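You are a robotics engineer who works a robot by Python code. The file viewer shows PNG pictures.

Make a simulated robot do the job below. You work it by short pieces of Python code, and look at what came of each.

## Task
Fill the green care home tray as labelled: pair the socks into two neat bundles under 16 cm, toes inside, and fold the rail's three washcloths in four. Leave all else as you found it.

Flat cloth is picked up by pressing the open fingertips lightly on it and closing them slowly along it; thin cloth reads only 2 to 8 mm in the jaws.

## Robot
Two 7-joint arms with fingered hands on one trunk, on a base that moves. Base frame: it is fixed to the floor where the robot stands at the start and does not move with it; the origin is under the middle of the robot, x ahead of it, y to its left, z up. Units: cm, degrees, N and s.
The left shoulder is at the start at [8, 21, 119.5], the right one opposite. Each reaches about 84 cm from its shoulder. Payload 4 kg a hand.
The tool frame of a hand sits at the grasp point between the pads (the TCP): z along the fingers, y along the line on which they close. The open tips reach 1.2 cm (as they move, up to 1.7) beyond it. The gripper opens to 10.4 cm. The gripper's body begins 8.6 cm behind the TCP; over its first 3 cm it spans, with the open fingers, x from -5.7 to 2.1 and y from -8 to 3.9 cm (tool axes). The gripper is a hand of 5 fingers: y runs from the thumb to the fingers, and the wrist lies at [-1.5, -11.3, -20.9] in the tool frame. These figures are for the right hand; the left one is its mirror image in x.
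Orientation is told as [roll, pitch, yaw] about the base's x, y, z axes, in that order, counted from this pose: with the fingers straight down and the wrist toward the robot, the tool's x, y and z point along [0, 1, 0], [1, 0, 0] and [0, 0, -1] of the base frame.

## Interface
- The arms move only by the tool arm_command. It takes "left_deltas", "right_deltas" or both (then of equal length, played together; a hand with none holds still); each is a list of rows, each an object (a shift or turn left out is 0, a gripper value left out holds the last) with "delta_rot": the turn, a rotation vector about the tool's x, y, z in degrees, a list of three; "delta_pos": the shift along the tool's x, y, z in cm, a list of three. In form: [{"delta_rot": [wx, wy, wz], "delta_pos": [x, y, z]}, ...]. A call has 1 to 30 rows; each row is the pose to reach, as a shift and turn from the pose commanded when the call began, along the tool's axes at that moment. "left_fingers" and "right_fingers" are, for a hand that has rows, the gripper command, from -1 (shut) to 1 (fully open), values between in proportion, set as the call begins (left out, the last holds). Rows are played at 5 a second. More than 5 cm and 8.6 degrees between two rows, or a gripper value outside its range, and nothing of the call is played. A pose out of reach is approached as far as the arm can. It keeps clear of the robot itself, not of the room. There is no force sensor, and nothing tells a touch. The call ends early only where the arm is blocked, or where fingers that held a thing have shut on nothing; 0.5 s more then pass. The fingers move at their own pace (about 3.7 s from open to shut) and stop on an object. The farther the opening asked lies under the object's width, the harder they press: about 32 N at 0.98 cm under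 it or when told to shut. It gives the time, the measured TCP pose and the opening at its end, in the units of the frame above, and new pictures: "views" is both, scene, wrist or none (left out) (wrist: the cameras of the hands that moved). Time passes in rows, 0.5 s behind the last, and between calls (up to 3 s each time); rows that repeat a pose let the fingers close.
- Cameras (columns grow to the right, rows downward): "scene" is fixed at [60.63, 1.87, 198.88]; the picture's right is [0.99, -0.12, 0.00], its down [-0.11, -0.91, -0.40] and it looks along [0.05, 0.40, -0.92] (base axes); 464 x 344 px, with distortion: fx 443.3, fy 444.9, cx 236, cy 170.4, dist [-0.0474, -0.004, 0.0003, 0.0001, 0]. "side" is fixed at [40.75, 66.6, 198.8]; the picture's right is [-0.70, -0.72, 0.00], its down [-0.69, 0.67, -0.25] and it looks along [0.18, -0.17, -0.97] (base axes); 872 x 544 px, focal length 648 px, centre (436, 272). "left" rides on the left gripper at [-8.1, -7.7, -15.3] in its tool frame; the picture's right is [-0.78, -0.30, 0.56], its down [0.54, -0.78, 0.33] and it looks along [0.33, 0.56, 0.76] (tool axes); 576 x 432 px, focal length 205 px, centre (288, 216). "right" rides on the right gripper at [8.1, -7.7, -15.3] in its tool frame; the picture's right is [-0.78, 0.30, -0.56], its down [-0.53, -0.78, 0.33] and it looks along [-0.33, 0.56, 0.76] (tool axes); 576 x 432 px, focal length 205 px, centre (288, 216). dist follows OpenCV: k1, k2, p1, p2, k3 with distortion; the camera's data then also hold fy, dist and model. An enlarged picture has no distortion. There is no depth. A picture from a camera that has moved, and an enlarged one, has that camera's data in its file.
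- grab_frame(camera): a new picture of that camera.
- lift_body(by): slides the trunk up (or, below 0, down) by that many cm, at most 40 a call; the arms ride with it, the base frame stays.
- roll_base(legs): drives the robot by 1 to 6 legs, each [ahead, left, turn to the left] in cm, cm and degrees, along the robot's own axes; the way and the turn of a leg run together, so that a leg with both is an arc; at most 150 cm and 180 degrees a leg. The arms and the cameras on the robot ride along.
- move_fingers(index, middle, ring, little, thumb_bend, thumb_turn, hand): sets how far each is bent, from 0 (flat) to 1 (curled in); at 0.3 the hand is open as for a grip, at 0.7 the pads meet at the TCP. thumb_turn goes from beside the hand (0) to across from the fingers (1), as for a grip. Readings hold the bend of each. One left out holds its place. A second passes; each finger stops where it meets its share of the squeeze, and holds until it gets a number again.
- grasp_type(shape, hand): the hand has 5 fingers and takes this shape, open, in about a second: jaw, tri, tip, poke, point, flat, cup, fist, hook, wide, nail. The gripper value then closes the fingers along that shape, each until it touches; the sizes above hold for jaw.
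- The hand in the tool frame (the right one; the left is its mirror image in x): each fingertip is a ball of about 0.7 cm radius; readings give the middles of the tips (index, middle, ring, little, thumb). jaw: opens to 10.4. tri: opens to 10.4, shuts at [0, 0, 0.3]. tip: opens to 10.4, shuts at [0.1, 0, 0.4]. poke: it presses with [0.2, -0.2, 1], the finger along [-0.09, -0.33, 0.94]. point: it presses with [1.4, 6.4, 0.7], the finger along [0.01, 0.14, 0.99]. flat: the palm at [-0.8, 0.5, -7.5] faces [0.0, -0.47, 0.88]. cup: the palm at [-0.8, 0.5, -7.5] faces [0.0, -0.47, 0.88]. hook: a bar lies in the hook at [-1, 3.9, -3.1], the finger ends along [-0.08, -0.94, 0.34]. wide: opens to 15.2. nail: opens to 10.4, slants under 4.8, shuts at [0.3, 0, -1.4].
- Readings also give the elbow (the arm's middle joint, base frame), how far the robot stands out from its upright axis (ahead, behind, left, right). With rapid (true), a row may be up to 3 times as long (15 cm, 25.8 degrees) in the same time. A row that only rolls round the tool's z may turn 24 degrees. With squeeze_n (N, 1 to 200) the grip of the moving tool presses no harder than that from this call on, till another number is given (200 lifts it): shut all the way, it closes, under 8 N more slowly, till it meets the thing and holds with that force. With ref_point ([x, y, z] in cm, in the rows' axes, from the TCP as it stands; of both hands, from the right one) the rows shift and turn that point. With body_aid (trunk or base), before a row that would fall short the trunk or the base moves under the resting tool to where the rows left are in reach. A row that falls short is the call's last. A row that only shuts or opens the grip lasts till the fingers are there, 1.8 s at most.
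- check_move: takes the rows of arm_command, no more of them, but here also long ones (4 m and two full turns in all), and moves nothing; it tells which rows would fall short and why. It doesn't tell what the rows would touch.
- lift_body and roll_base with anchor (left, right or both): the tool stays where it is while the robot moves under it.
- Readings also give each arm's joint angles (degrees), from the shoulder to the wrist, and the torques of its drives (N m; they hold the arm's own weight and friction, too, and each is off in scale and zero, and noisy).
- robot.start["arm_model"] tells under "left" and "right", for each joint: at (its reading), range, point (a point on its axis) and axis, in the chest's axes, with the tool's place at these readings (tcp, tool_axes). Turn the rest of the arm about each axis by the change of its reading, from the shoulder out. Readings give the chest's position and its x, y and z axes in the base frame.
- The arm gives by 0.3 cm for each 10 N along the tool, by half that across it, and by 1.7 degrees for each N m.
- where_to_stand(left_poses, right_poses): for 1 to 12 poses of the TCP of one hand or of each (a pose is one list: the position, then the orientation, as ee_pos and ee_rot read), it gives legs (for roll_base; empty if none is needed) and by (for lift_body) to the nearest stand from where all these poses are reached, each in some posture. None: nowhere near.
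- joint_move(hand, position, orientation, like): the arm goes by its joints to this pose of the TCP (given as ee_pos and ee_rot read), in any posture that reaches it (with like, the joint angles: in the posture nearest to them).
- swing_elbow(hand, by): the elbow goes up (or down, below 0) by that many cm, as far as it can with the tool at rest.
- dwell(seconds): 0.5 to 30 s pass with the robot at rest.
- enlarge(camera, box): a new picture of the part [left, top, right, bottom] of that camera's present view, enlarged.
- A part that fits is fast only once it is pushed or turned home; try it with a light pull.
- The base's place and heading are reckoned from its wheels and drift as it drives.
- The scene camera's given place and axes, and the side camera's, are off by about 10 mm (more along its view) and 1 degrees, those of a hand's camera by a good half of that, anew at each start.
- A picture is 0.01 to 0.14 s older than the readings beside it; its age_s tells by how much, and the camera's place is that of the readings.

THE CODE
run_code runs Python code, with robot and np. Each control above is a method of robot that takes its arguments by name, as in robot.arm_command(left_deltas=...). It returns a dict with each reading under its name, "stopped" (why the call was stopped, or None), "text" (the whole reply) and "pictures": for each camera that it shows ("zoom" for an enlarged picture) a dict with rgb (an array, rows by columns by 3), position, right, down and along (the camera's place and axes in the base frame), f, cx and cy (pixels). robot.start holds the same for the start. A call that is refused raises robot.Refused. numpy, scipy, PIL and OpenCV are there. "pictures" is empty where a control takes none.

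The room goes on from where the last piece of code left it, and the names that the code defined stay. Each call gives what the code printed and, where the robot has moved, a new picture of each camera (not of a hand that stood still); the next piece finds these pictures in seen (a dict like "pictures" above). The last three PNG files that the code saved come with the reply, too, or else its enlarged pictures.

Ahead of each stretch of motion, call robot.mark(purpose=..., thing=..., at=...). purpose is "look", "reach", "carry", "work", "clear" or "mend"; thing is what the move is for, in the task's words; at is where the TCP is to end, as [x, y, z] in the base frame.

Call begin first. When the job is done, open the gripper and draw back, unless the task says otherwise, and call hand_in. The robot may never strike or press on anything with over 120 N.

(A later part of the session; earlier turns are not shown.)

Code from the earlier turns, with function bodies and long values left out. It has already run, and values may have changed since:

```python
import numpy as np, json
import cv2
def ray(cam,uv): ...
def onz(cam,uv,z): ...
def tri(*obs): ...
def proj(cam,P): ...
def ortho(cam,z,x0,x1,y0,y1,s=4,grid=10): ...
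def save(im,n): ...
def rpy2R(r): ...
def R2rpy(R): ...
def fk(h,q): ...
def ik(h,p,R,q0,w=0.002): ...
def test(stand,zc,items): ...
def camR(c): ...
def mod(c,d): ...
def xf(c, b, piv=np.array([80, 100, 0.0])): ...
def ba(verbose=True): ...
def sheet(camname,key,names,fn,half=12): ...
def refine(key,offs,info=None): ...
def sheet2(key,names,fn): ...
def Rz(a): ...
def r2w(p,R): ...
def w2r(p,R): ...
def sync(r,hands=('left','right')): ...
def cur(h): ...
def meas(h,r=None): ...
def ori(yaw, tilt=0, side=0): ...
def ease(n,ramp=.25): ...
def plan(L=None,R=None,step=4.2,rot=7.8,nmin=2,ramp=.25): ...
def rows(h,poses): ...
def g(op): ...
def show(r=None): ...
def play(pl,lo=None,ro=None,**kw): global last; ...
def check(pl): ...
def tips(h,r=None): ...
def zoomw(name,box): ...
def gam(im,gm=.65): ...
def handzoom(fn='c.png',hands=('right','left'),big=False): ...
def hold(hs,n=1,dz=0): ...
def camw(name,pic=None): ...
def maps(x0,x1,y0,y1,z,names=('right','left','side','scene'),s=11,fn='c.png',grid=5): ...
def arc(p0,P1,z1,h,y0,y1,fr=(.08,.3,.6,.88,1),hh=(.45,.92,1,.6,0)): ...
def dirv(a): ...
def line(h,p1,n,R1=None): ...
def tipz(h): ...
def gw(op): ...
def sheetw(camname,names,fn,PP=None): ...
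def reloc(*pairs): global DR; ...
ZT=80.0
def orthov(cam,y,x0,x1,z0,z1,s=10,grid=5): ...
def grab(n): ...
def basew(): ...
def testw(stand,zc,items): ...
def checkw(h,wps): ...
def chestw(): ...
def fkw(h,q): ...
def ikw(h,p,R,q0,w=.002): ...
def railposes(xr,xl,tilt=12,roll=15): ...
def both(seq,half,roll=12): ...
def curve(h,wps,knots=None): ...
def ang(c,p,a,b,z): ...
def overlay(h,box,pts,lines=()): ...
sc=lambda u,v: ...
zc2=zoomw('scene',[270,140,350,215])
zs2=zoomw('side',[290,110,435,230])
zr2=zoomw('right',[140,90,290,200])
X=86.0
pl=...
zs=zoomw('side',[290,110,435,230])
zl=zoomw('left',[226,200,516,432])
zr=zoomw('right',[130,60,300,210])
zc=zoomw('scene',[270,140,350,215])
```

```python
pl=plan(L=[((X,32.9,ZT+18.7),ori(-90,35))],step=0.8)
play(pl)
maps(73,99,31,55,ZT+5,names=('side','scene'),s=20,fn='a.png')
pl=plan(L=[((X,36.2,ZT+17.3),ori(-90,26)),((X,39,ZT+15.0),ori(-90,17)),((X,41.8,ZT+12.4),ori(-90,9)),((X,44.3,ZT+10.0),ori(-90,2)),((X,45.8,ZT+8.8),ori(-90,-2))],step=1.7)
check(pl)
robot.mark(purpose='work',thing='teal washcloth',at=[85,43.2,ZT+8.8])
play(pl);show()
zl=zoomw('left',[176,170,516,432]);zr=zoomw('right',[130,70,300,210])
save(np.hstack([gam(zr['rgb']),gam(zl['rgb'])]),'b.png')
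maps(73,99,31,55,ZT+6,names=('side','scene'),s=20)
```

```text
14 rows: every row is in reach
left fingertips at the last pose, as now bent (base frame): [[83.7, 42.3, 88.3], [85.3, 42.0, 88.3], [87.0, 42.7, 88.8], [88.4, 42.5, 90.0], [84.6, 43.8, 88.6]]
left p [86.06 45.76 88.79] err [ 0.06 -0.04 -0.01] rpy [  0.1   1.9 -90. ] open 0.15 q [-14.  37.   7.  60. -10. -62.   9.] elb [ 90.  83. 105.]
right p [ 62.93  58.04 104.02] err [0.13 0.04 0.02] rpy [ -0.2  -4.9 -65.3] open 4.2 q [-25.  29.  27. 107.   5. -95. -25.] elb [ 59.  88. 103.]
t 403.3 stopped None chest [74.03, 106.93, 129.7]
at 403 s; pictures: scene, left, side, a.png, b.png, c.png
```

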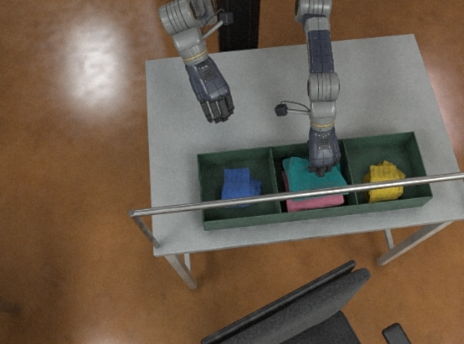

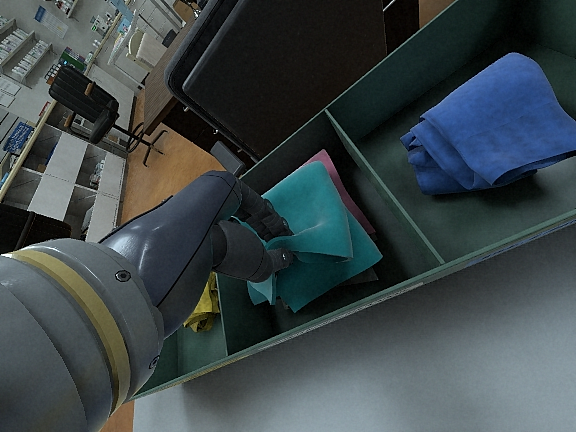

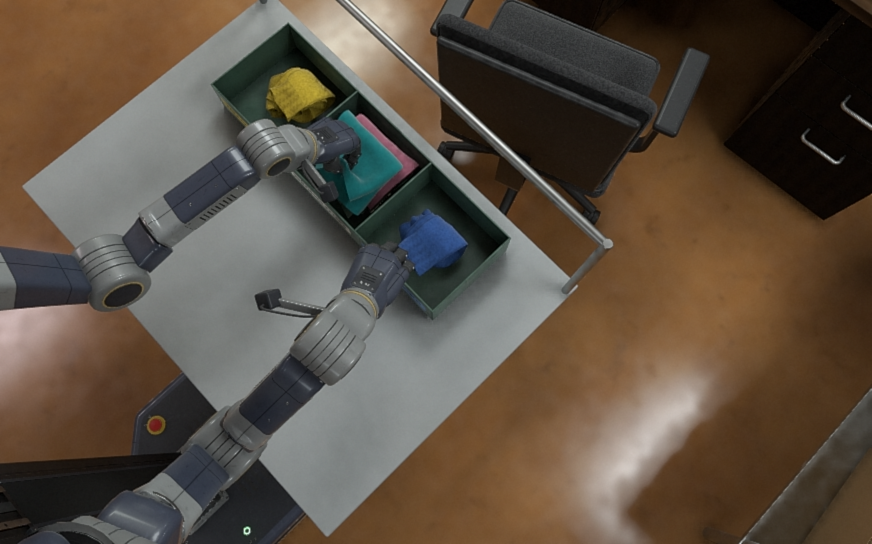

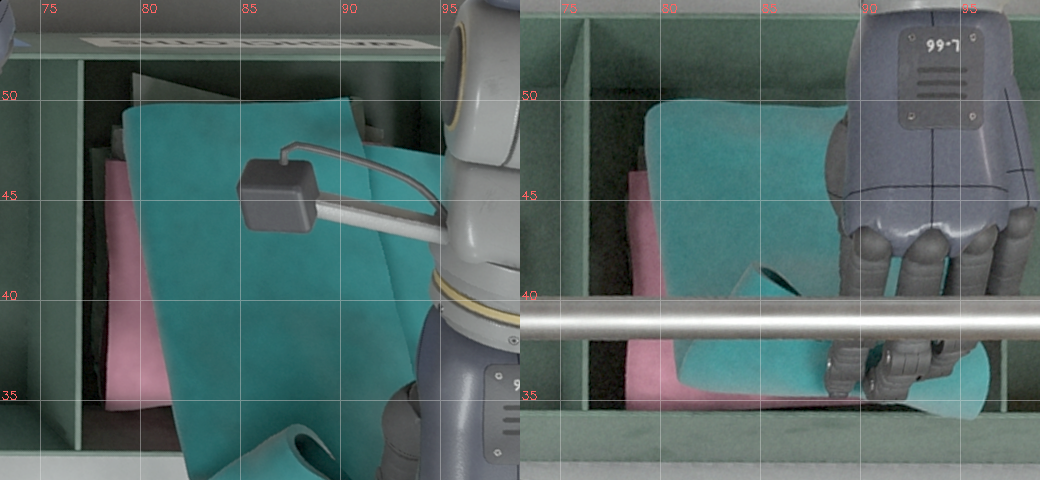

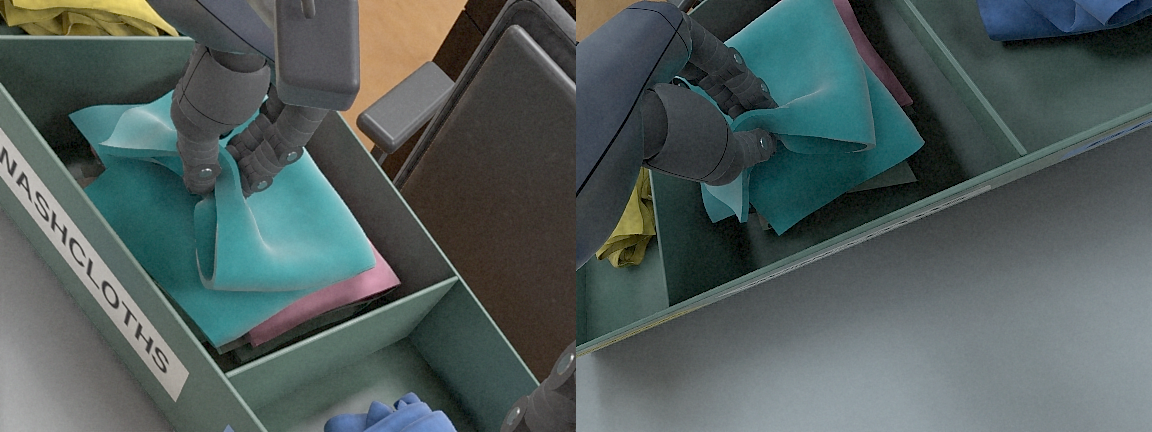

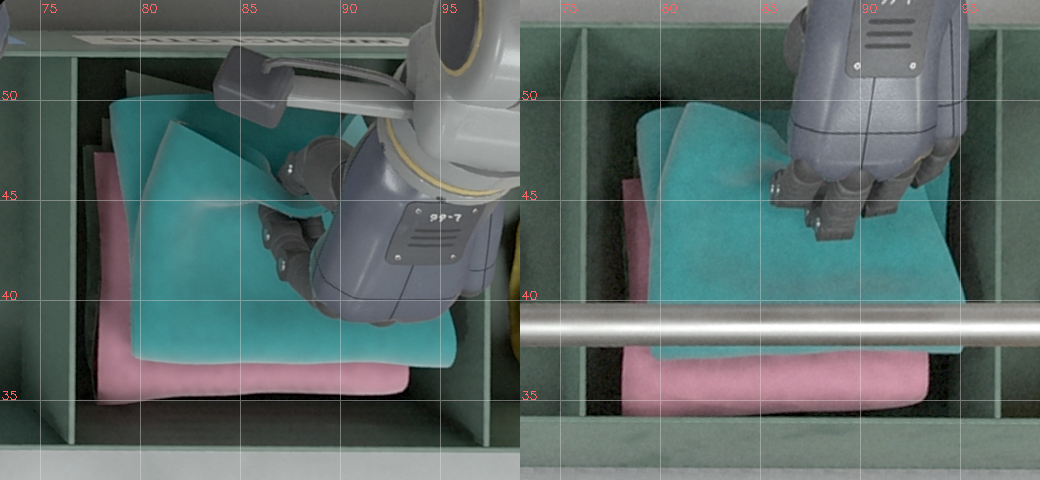

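```python
p,Rr=cur('left')
play({'left':line('left',p+[0,0.1,-.7],2)})
robot.mark(purpose='clear',thing='teal washcloth',at=[90,53,ZT+29])
play({'left':line('left',p+[0,0.8,0.2],6)},lo=3.4)
maps(73,99,31,55,ZT+6,names=('side','scene'),s=20,fn='b.png')
zl=zoomw('left',[176,170,416,350]);zr=zoomw('right',[130,70,300,210])
save(np.hstack([gam(zr['rgb']),gam(zl['rgb'])]),'a.png');show()
```

```text
left p [86.08 46.61 89.05] err [0.08 0.01 0.05] rpy [  0.1   1.9 -90. ] open 3.52 q [-15.  35.   7.  63. -10. -64.   9.] elb [ 90.  84. 104.]
right p [ 62.93  58.04 104.02] err [0.13 0.04 0.02] rpy [ -0.2  -4.9 -65.3] open 4.2 q [-25.  29.  27. 107.   5. -95. -25.] elb [ 59.  88. 103.]
t 405.6 stopped None chest [74.03, 106.94, 129.7]
at 406 s; pictures: scene, left, side, b.png, a.png
```

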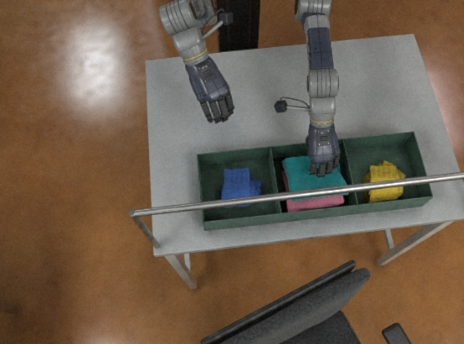

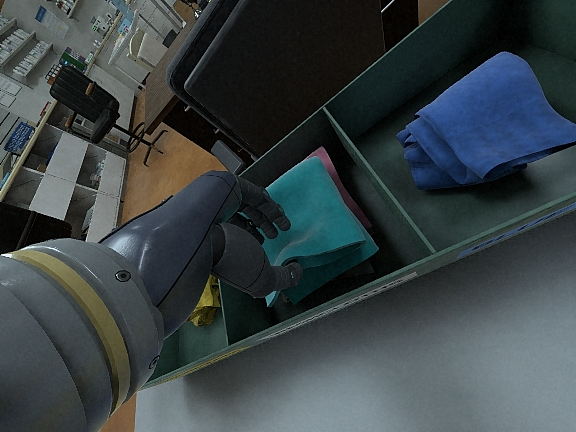

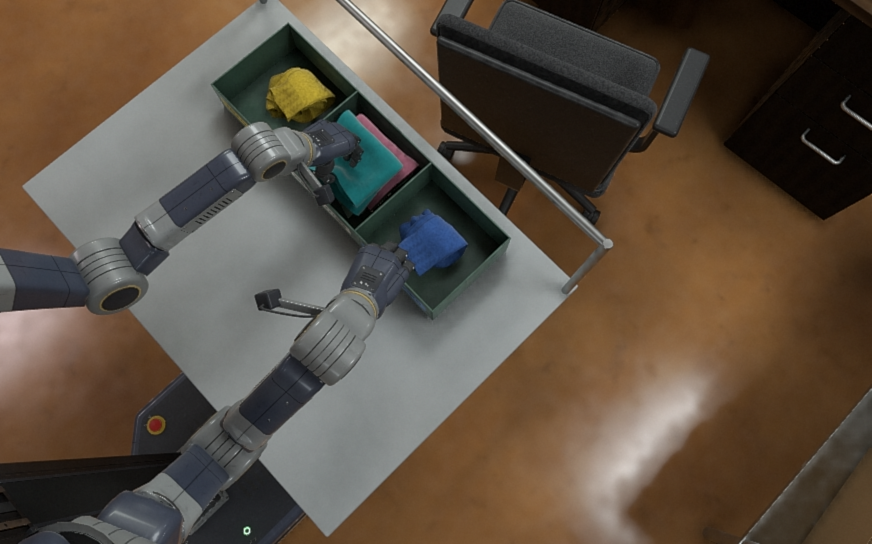

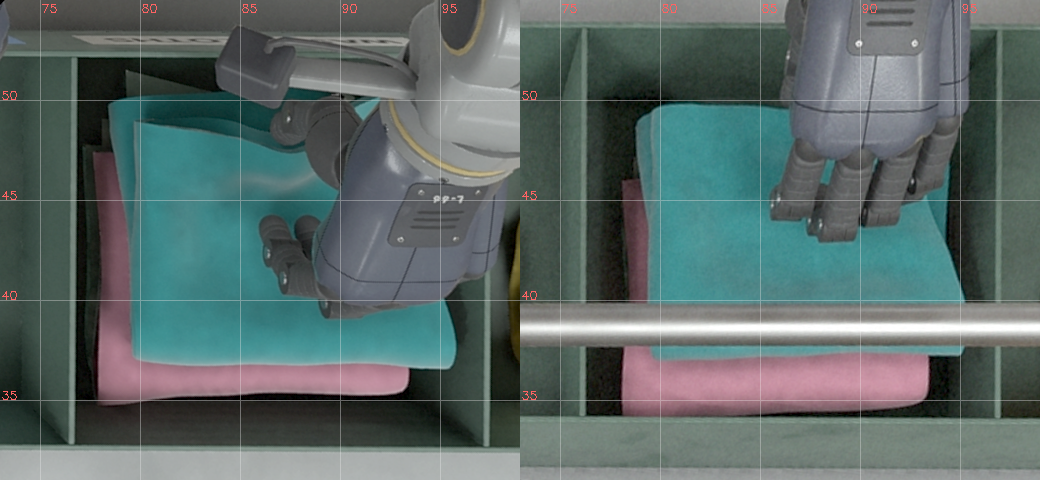

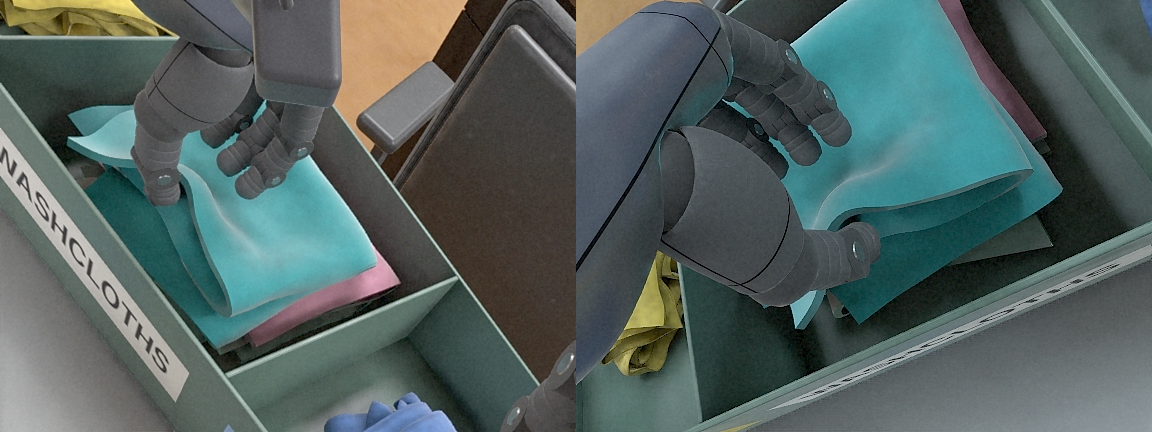

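```python
p,Rr=cur('left')
play({'left':line('left',p+[0,0.7,0.8],5)},lo=6.0)
pl=plan(L=[(p+[0.3,2.2,5],ori(-90,0)),((92,54,ZT+22),ori(-97,4)),((98,58,ZT+26),ori(-105,6))],step=3.4)
check(pl);play(pl,lo=8);show()
maps(73,99,31,55,ZT+6,s=18)
zl=zoomw('left',[280,120,440,260]);zr=zoomw('right',[130,70,300,210])
save(np.hstack([gam(zr['rgb']),gam(zl['rgb'])]),'a.png')
```

```text
10 rows: every row is in reach
left fingertips at the last pose, as now bent (base frame): [[94.8, 51.7, 106.0], [96.5, 51.3, 106.0], [98.1, 50.8, 106.4], [99.5, 50.3, 107.6], [97.5, 58.7, 105.3]]
left p [ 98.09  57.97 106.  ] err [ 0.09 -0.03  0.  ] rpy [  -0.1   -6.  -105. ] open 7.9 q [  1.  30.  14. 108.  14. -98. -24.] elb [ 95.  86. 103.]
right p [ 62.95  58.04 104.02] err [0.15 0.04 0.02] rpy [ -0.2  -4.9 -65.3] open 4.2 q [-25.  29.  27. 107.   5. -95. -25.] elb [ 59.  88. 103.]
t 409.3 stopped None chest [74.06, 106.97, 129.7]
at 409 s; pictures: scene, left, side, c.png, a.png
```

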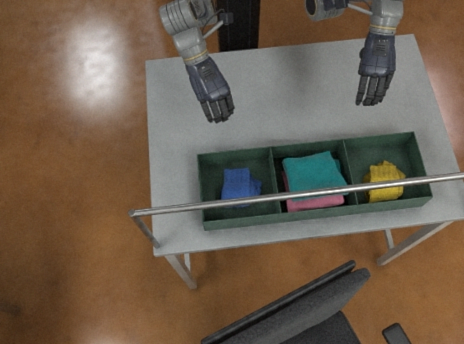

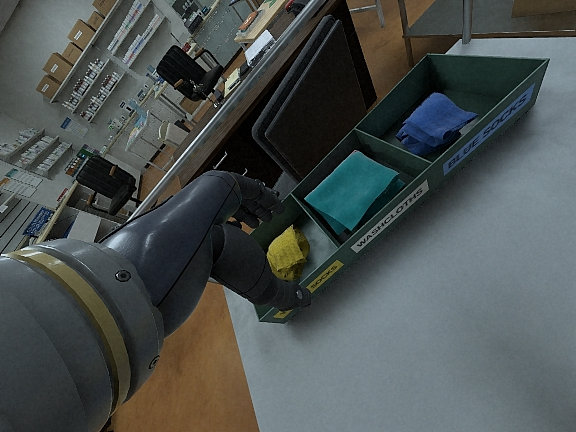

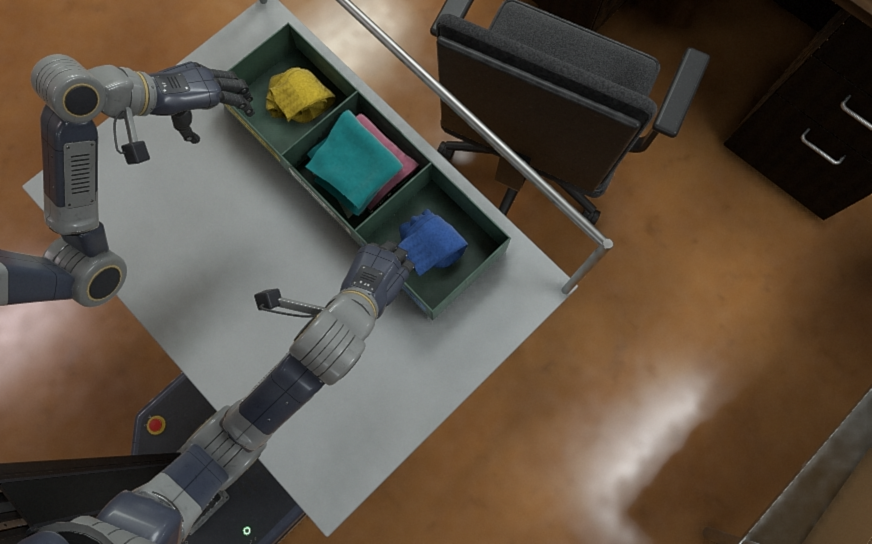

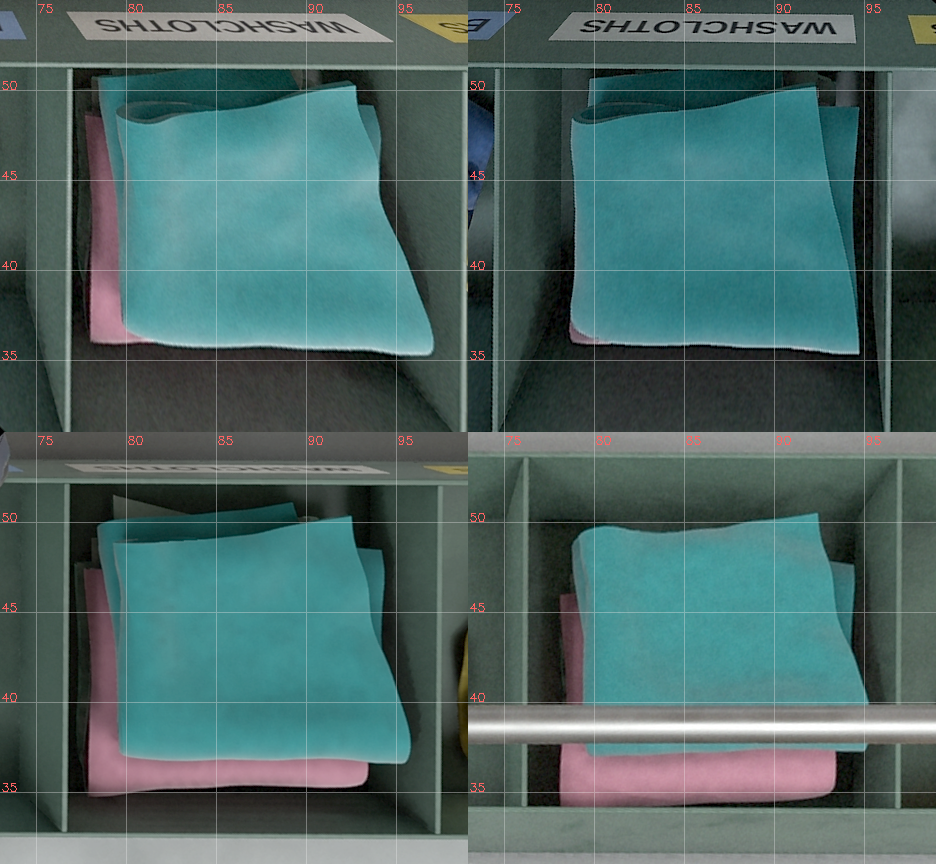

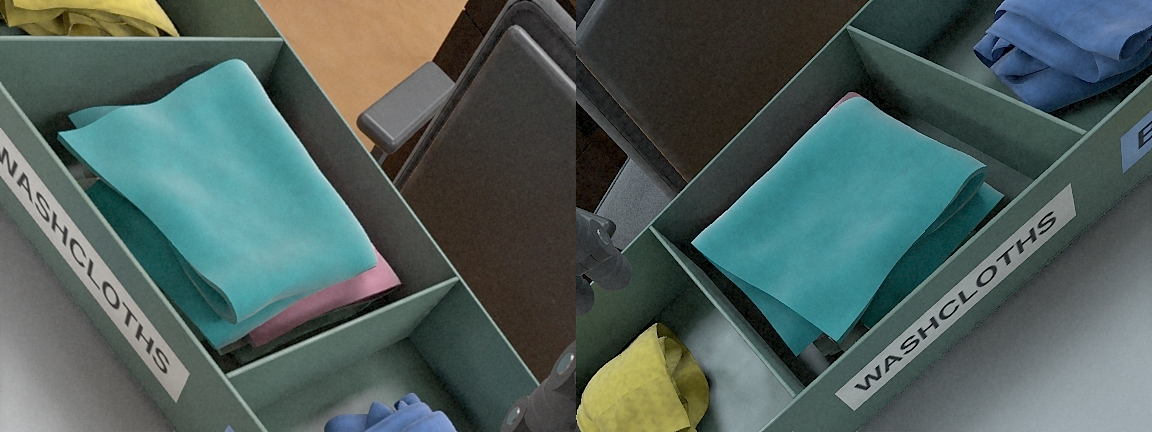

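```python
maps(55,76,33,54,ZT+3,s=20,fn='a.png')
maps(96,117,33,54,ZT+3,s=20,fn='b.png')
z1=zoomw('right',[205,175,301,260]);z2=zoomw('left',[385,80,490,165]);z3=zoomw('right',[85,15,190,95]);z4=zoomw('left',[245,210,341,290])
save(np.vstack([np.hstack([gam(z1['rgb']),gam(z2['rgb'],.6)]),np.hstack([gam(z3['rgb']),gam(z4['rgb'],.6)])]),'c.png')
```

```text
at 409 s; pictures: a.png, b.png, c.png
```

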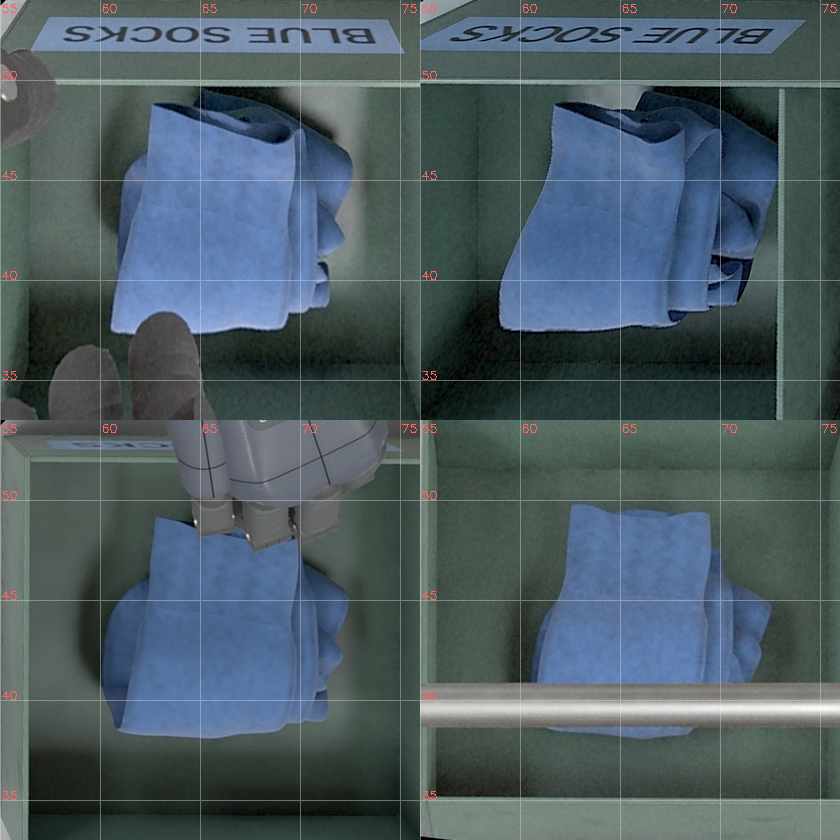

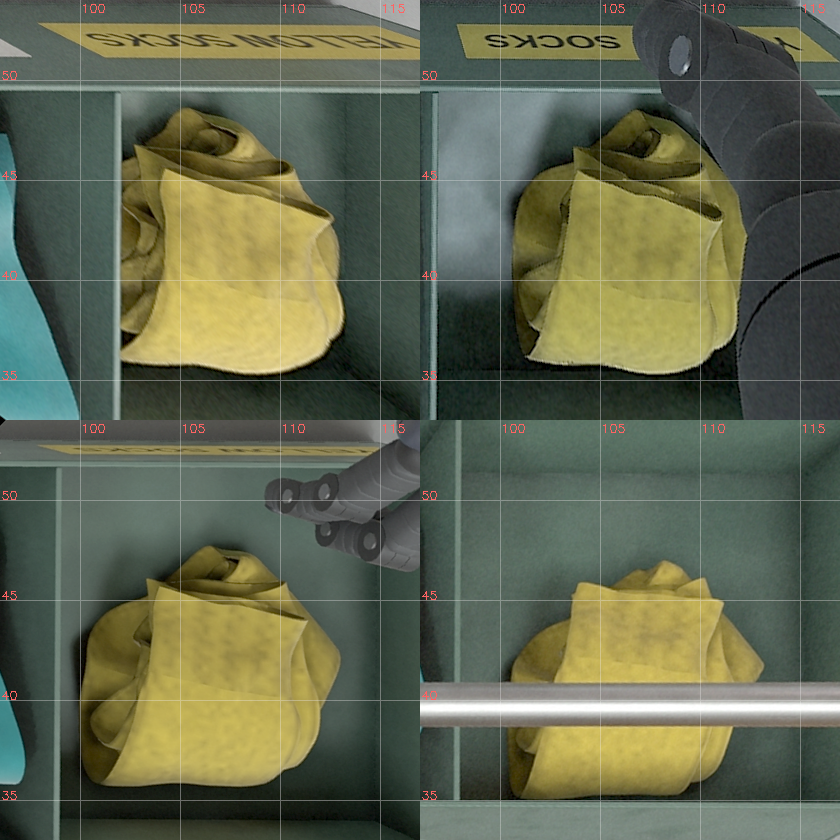

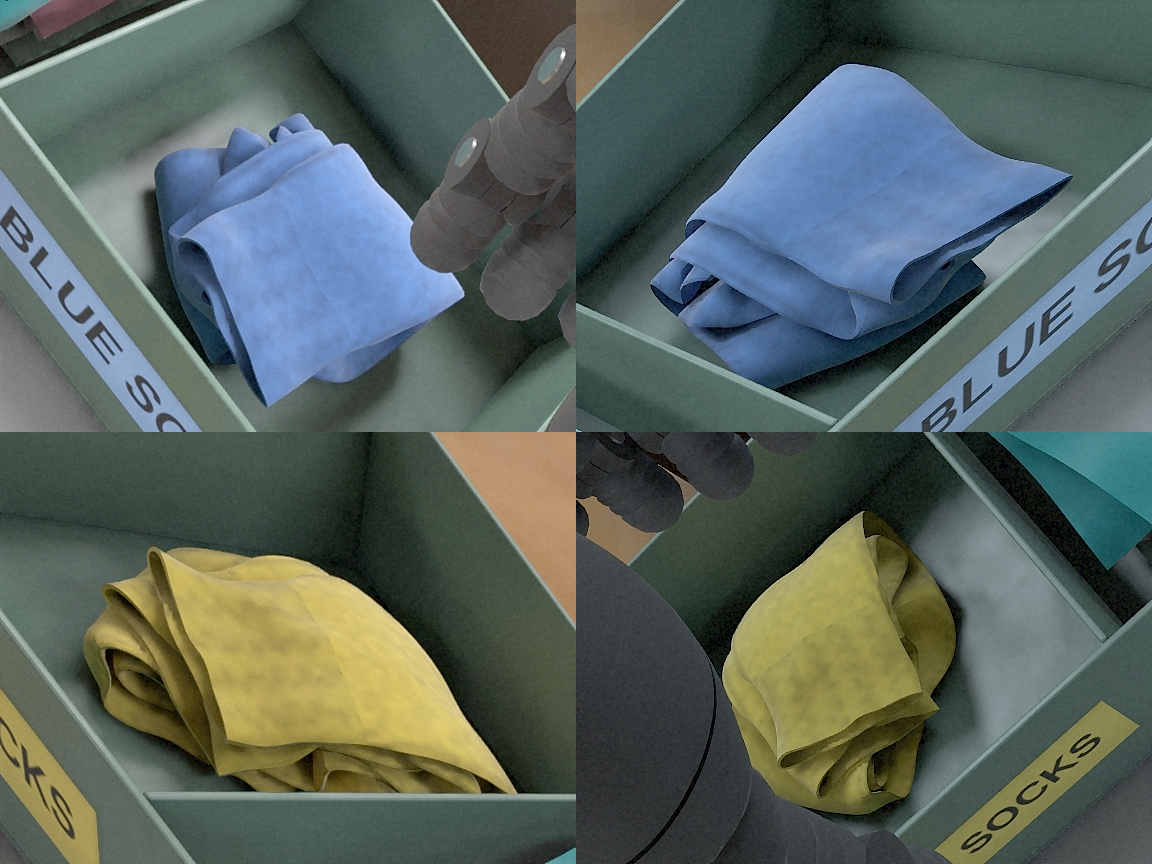

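```python
pl=plan(L=[((98,66,106),ori(-100,20))],R=[((60,66,106),ori(-75,20))],step=1.6)
check(pl)
robot.mark(purpose='clear',thing='green care home tray',at=[59,63.4,106])
play(pl,lo=10.4,ro=10.4);show()
maps(50,122,26,60,ZT+5,names=('side',),s=14,fn='a.png')
```

```text
7 rows: every row is in reach
left fingertips at the last pose, as now bent (base frame): [[95.1, 58.8, 107.3], [96.8, 58.5, 107.3], [98.5, 58.3, 107.6], [100.0, 58.7, 108.9], [97.4, 67.5, 104.1]]
right fingertips at the last pose, as now bent (base frame): [[59.8, 61.2, 106.6], [58.2, 60.8, 106.7], [56.6, 60.5, 107.0], [55.1, 60.4, 108.2], [57.9, 66.4, 104.8]]
left p [ 98.12  65.91 106.02] err [ 0.12 -0.09  0.02] rpy [   0.1  -19.8 -100.1] open 10.3 q [  1.   3.  19. 131.  25. -82. -22.] elb [ 94.  99. 100.]
right p [ 60.11  66.02 106.02] err [0.11 0.02 0.02] rpy [  0.  -19.8 -75.1] open 9.75 q [-30.   1.  30. 133.  12. -78. -11.] elb [ 53. 101. 100.]
t 411.2 stopped None chest [74.05, 107.08, 129.7]
at 411 s; pictures: scene, right, left, side, a.png
```

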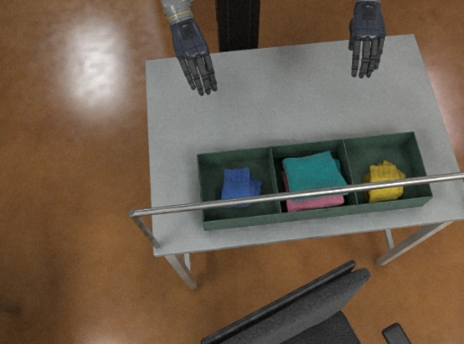

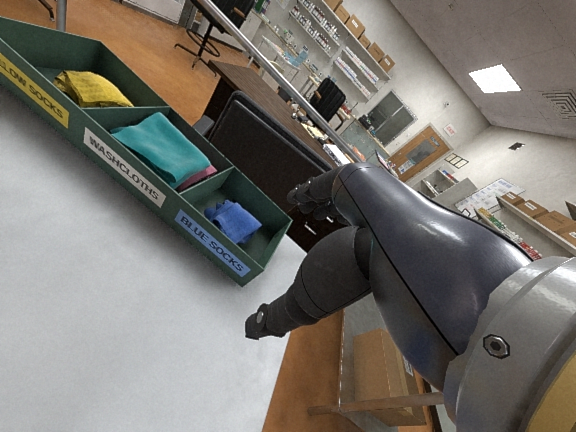

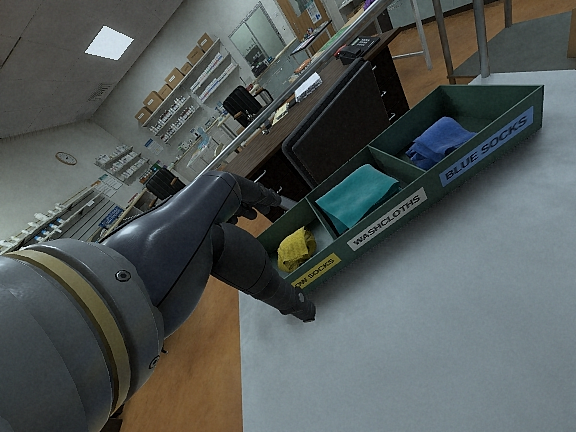

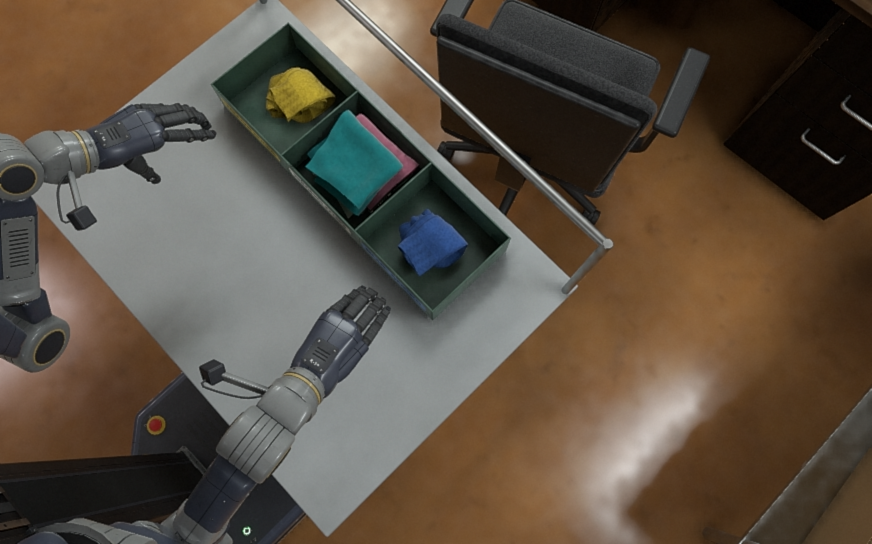

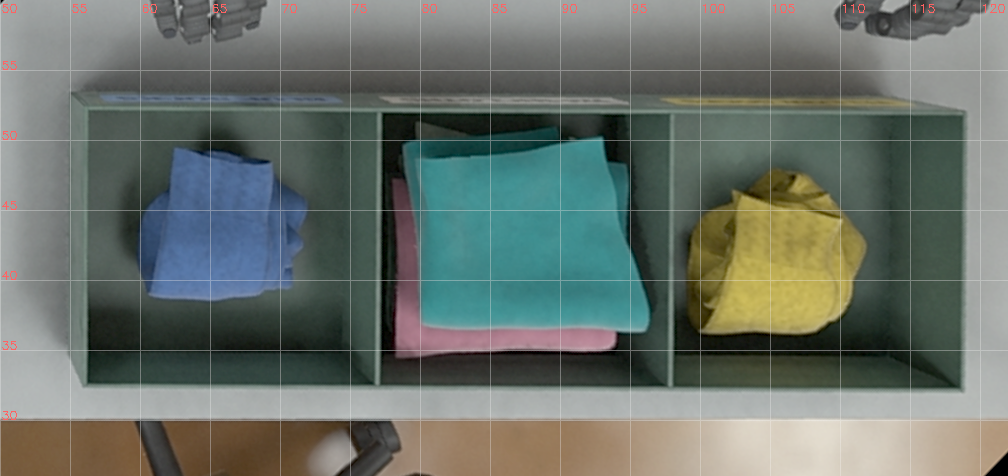

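Request:
hand_in()

```text
Handed in.
```

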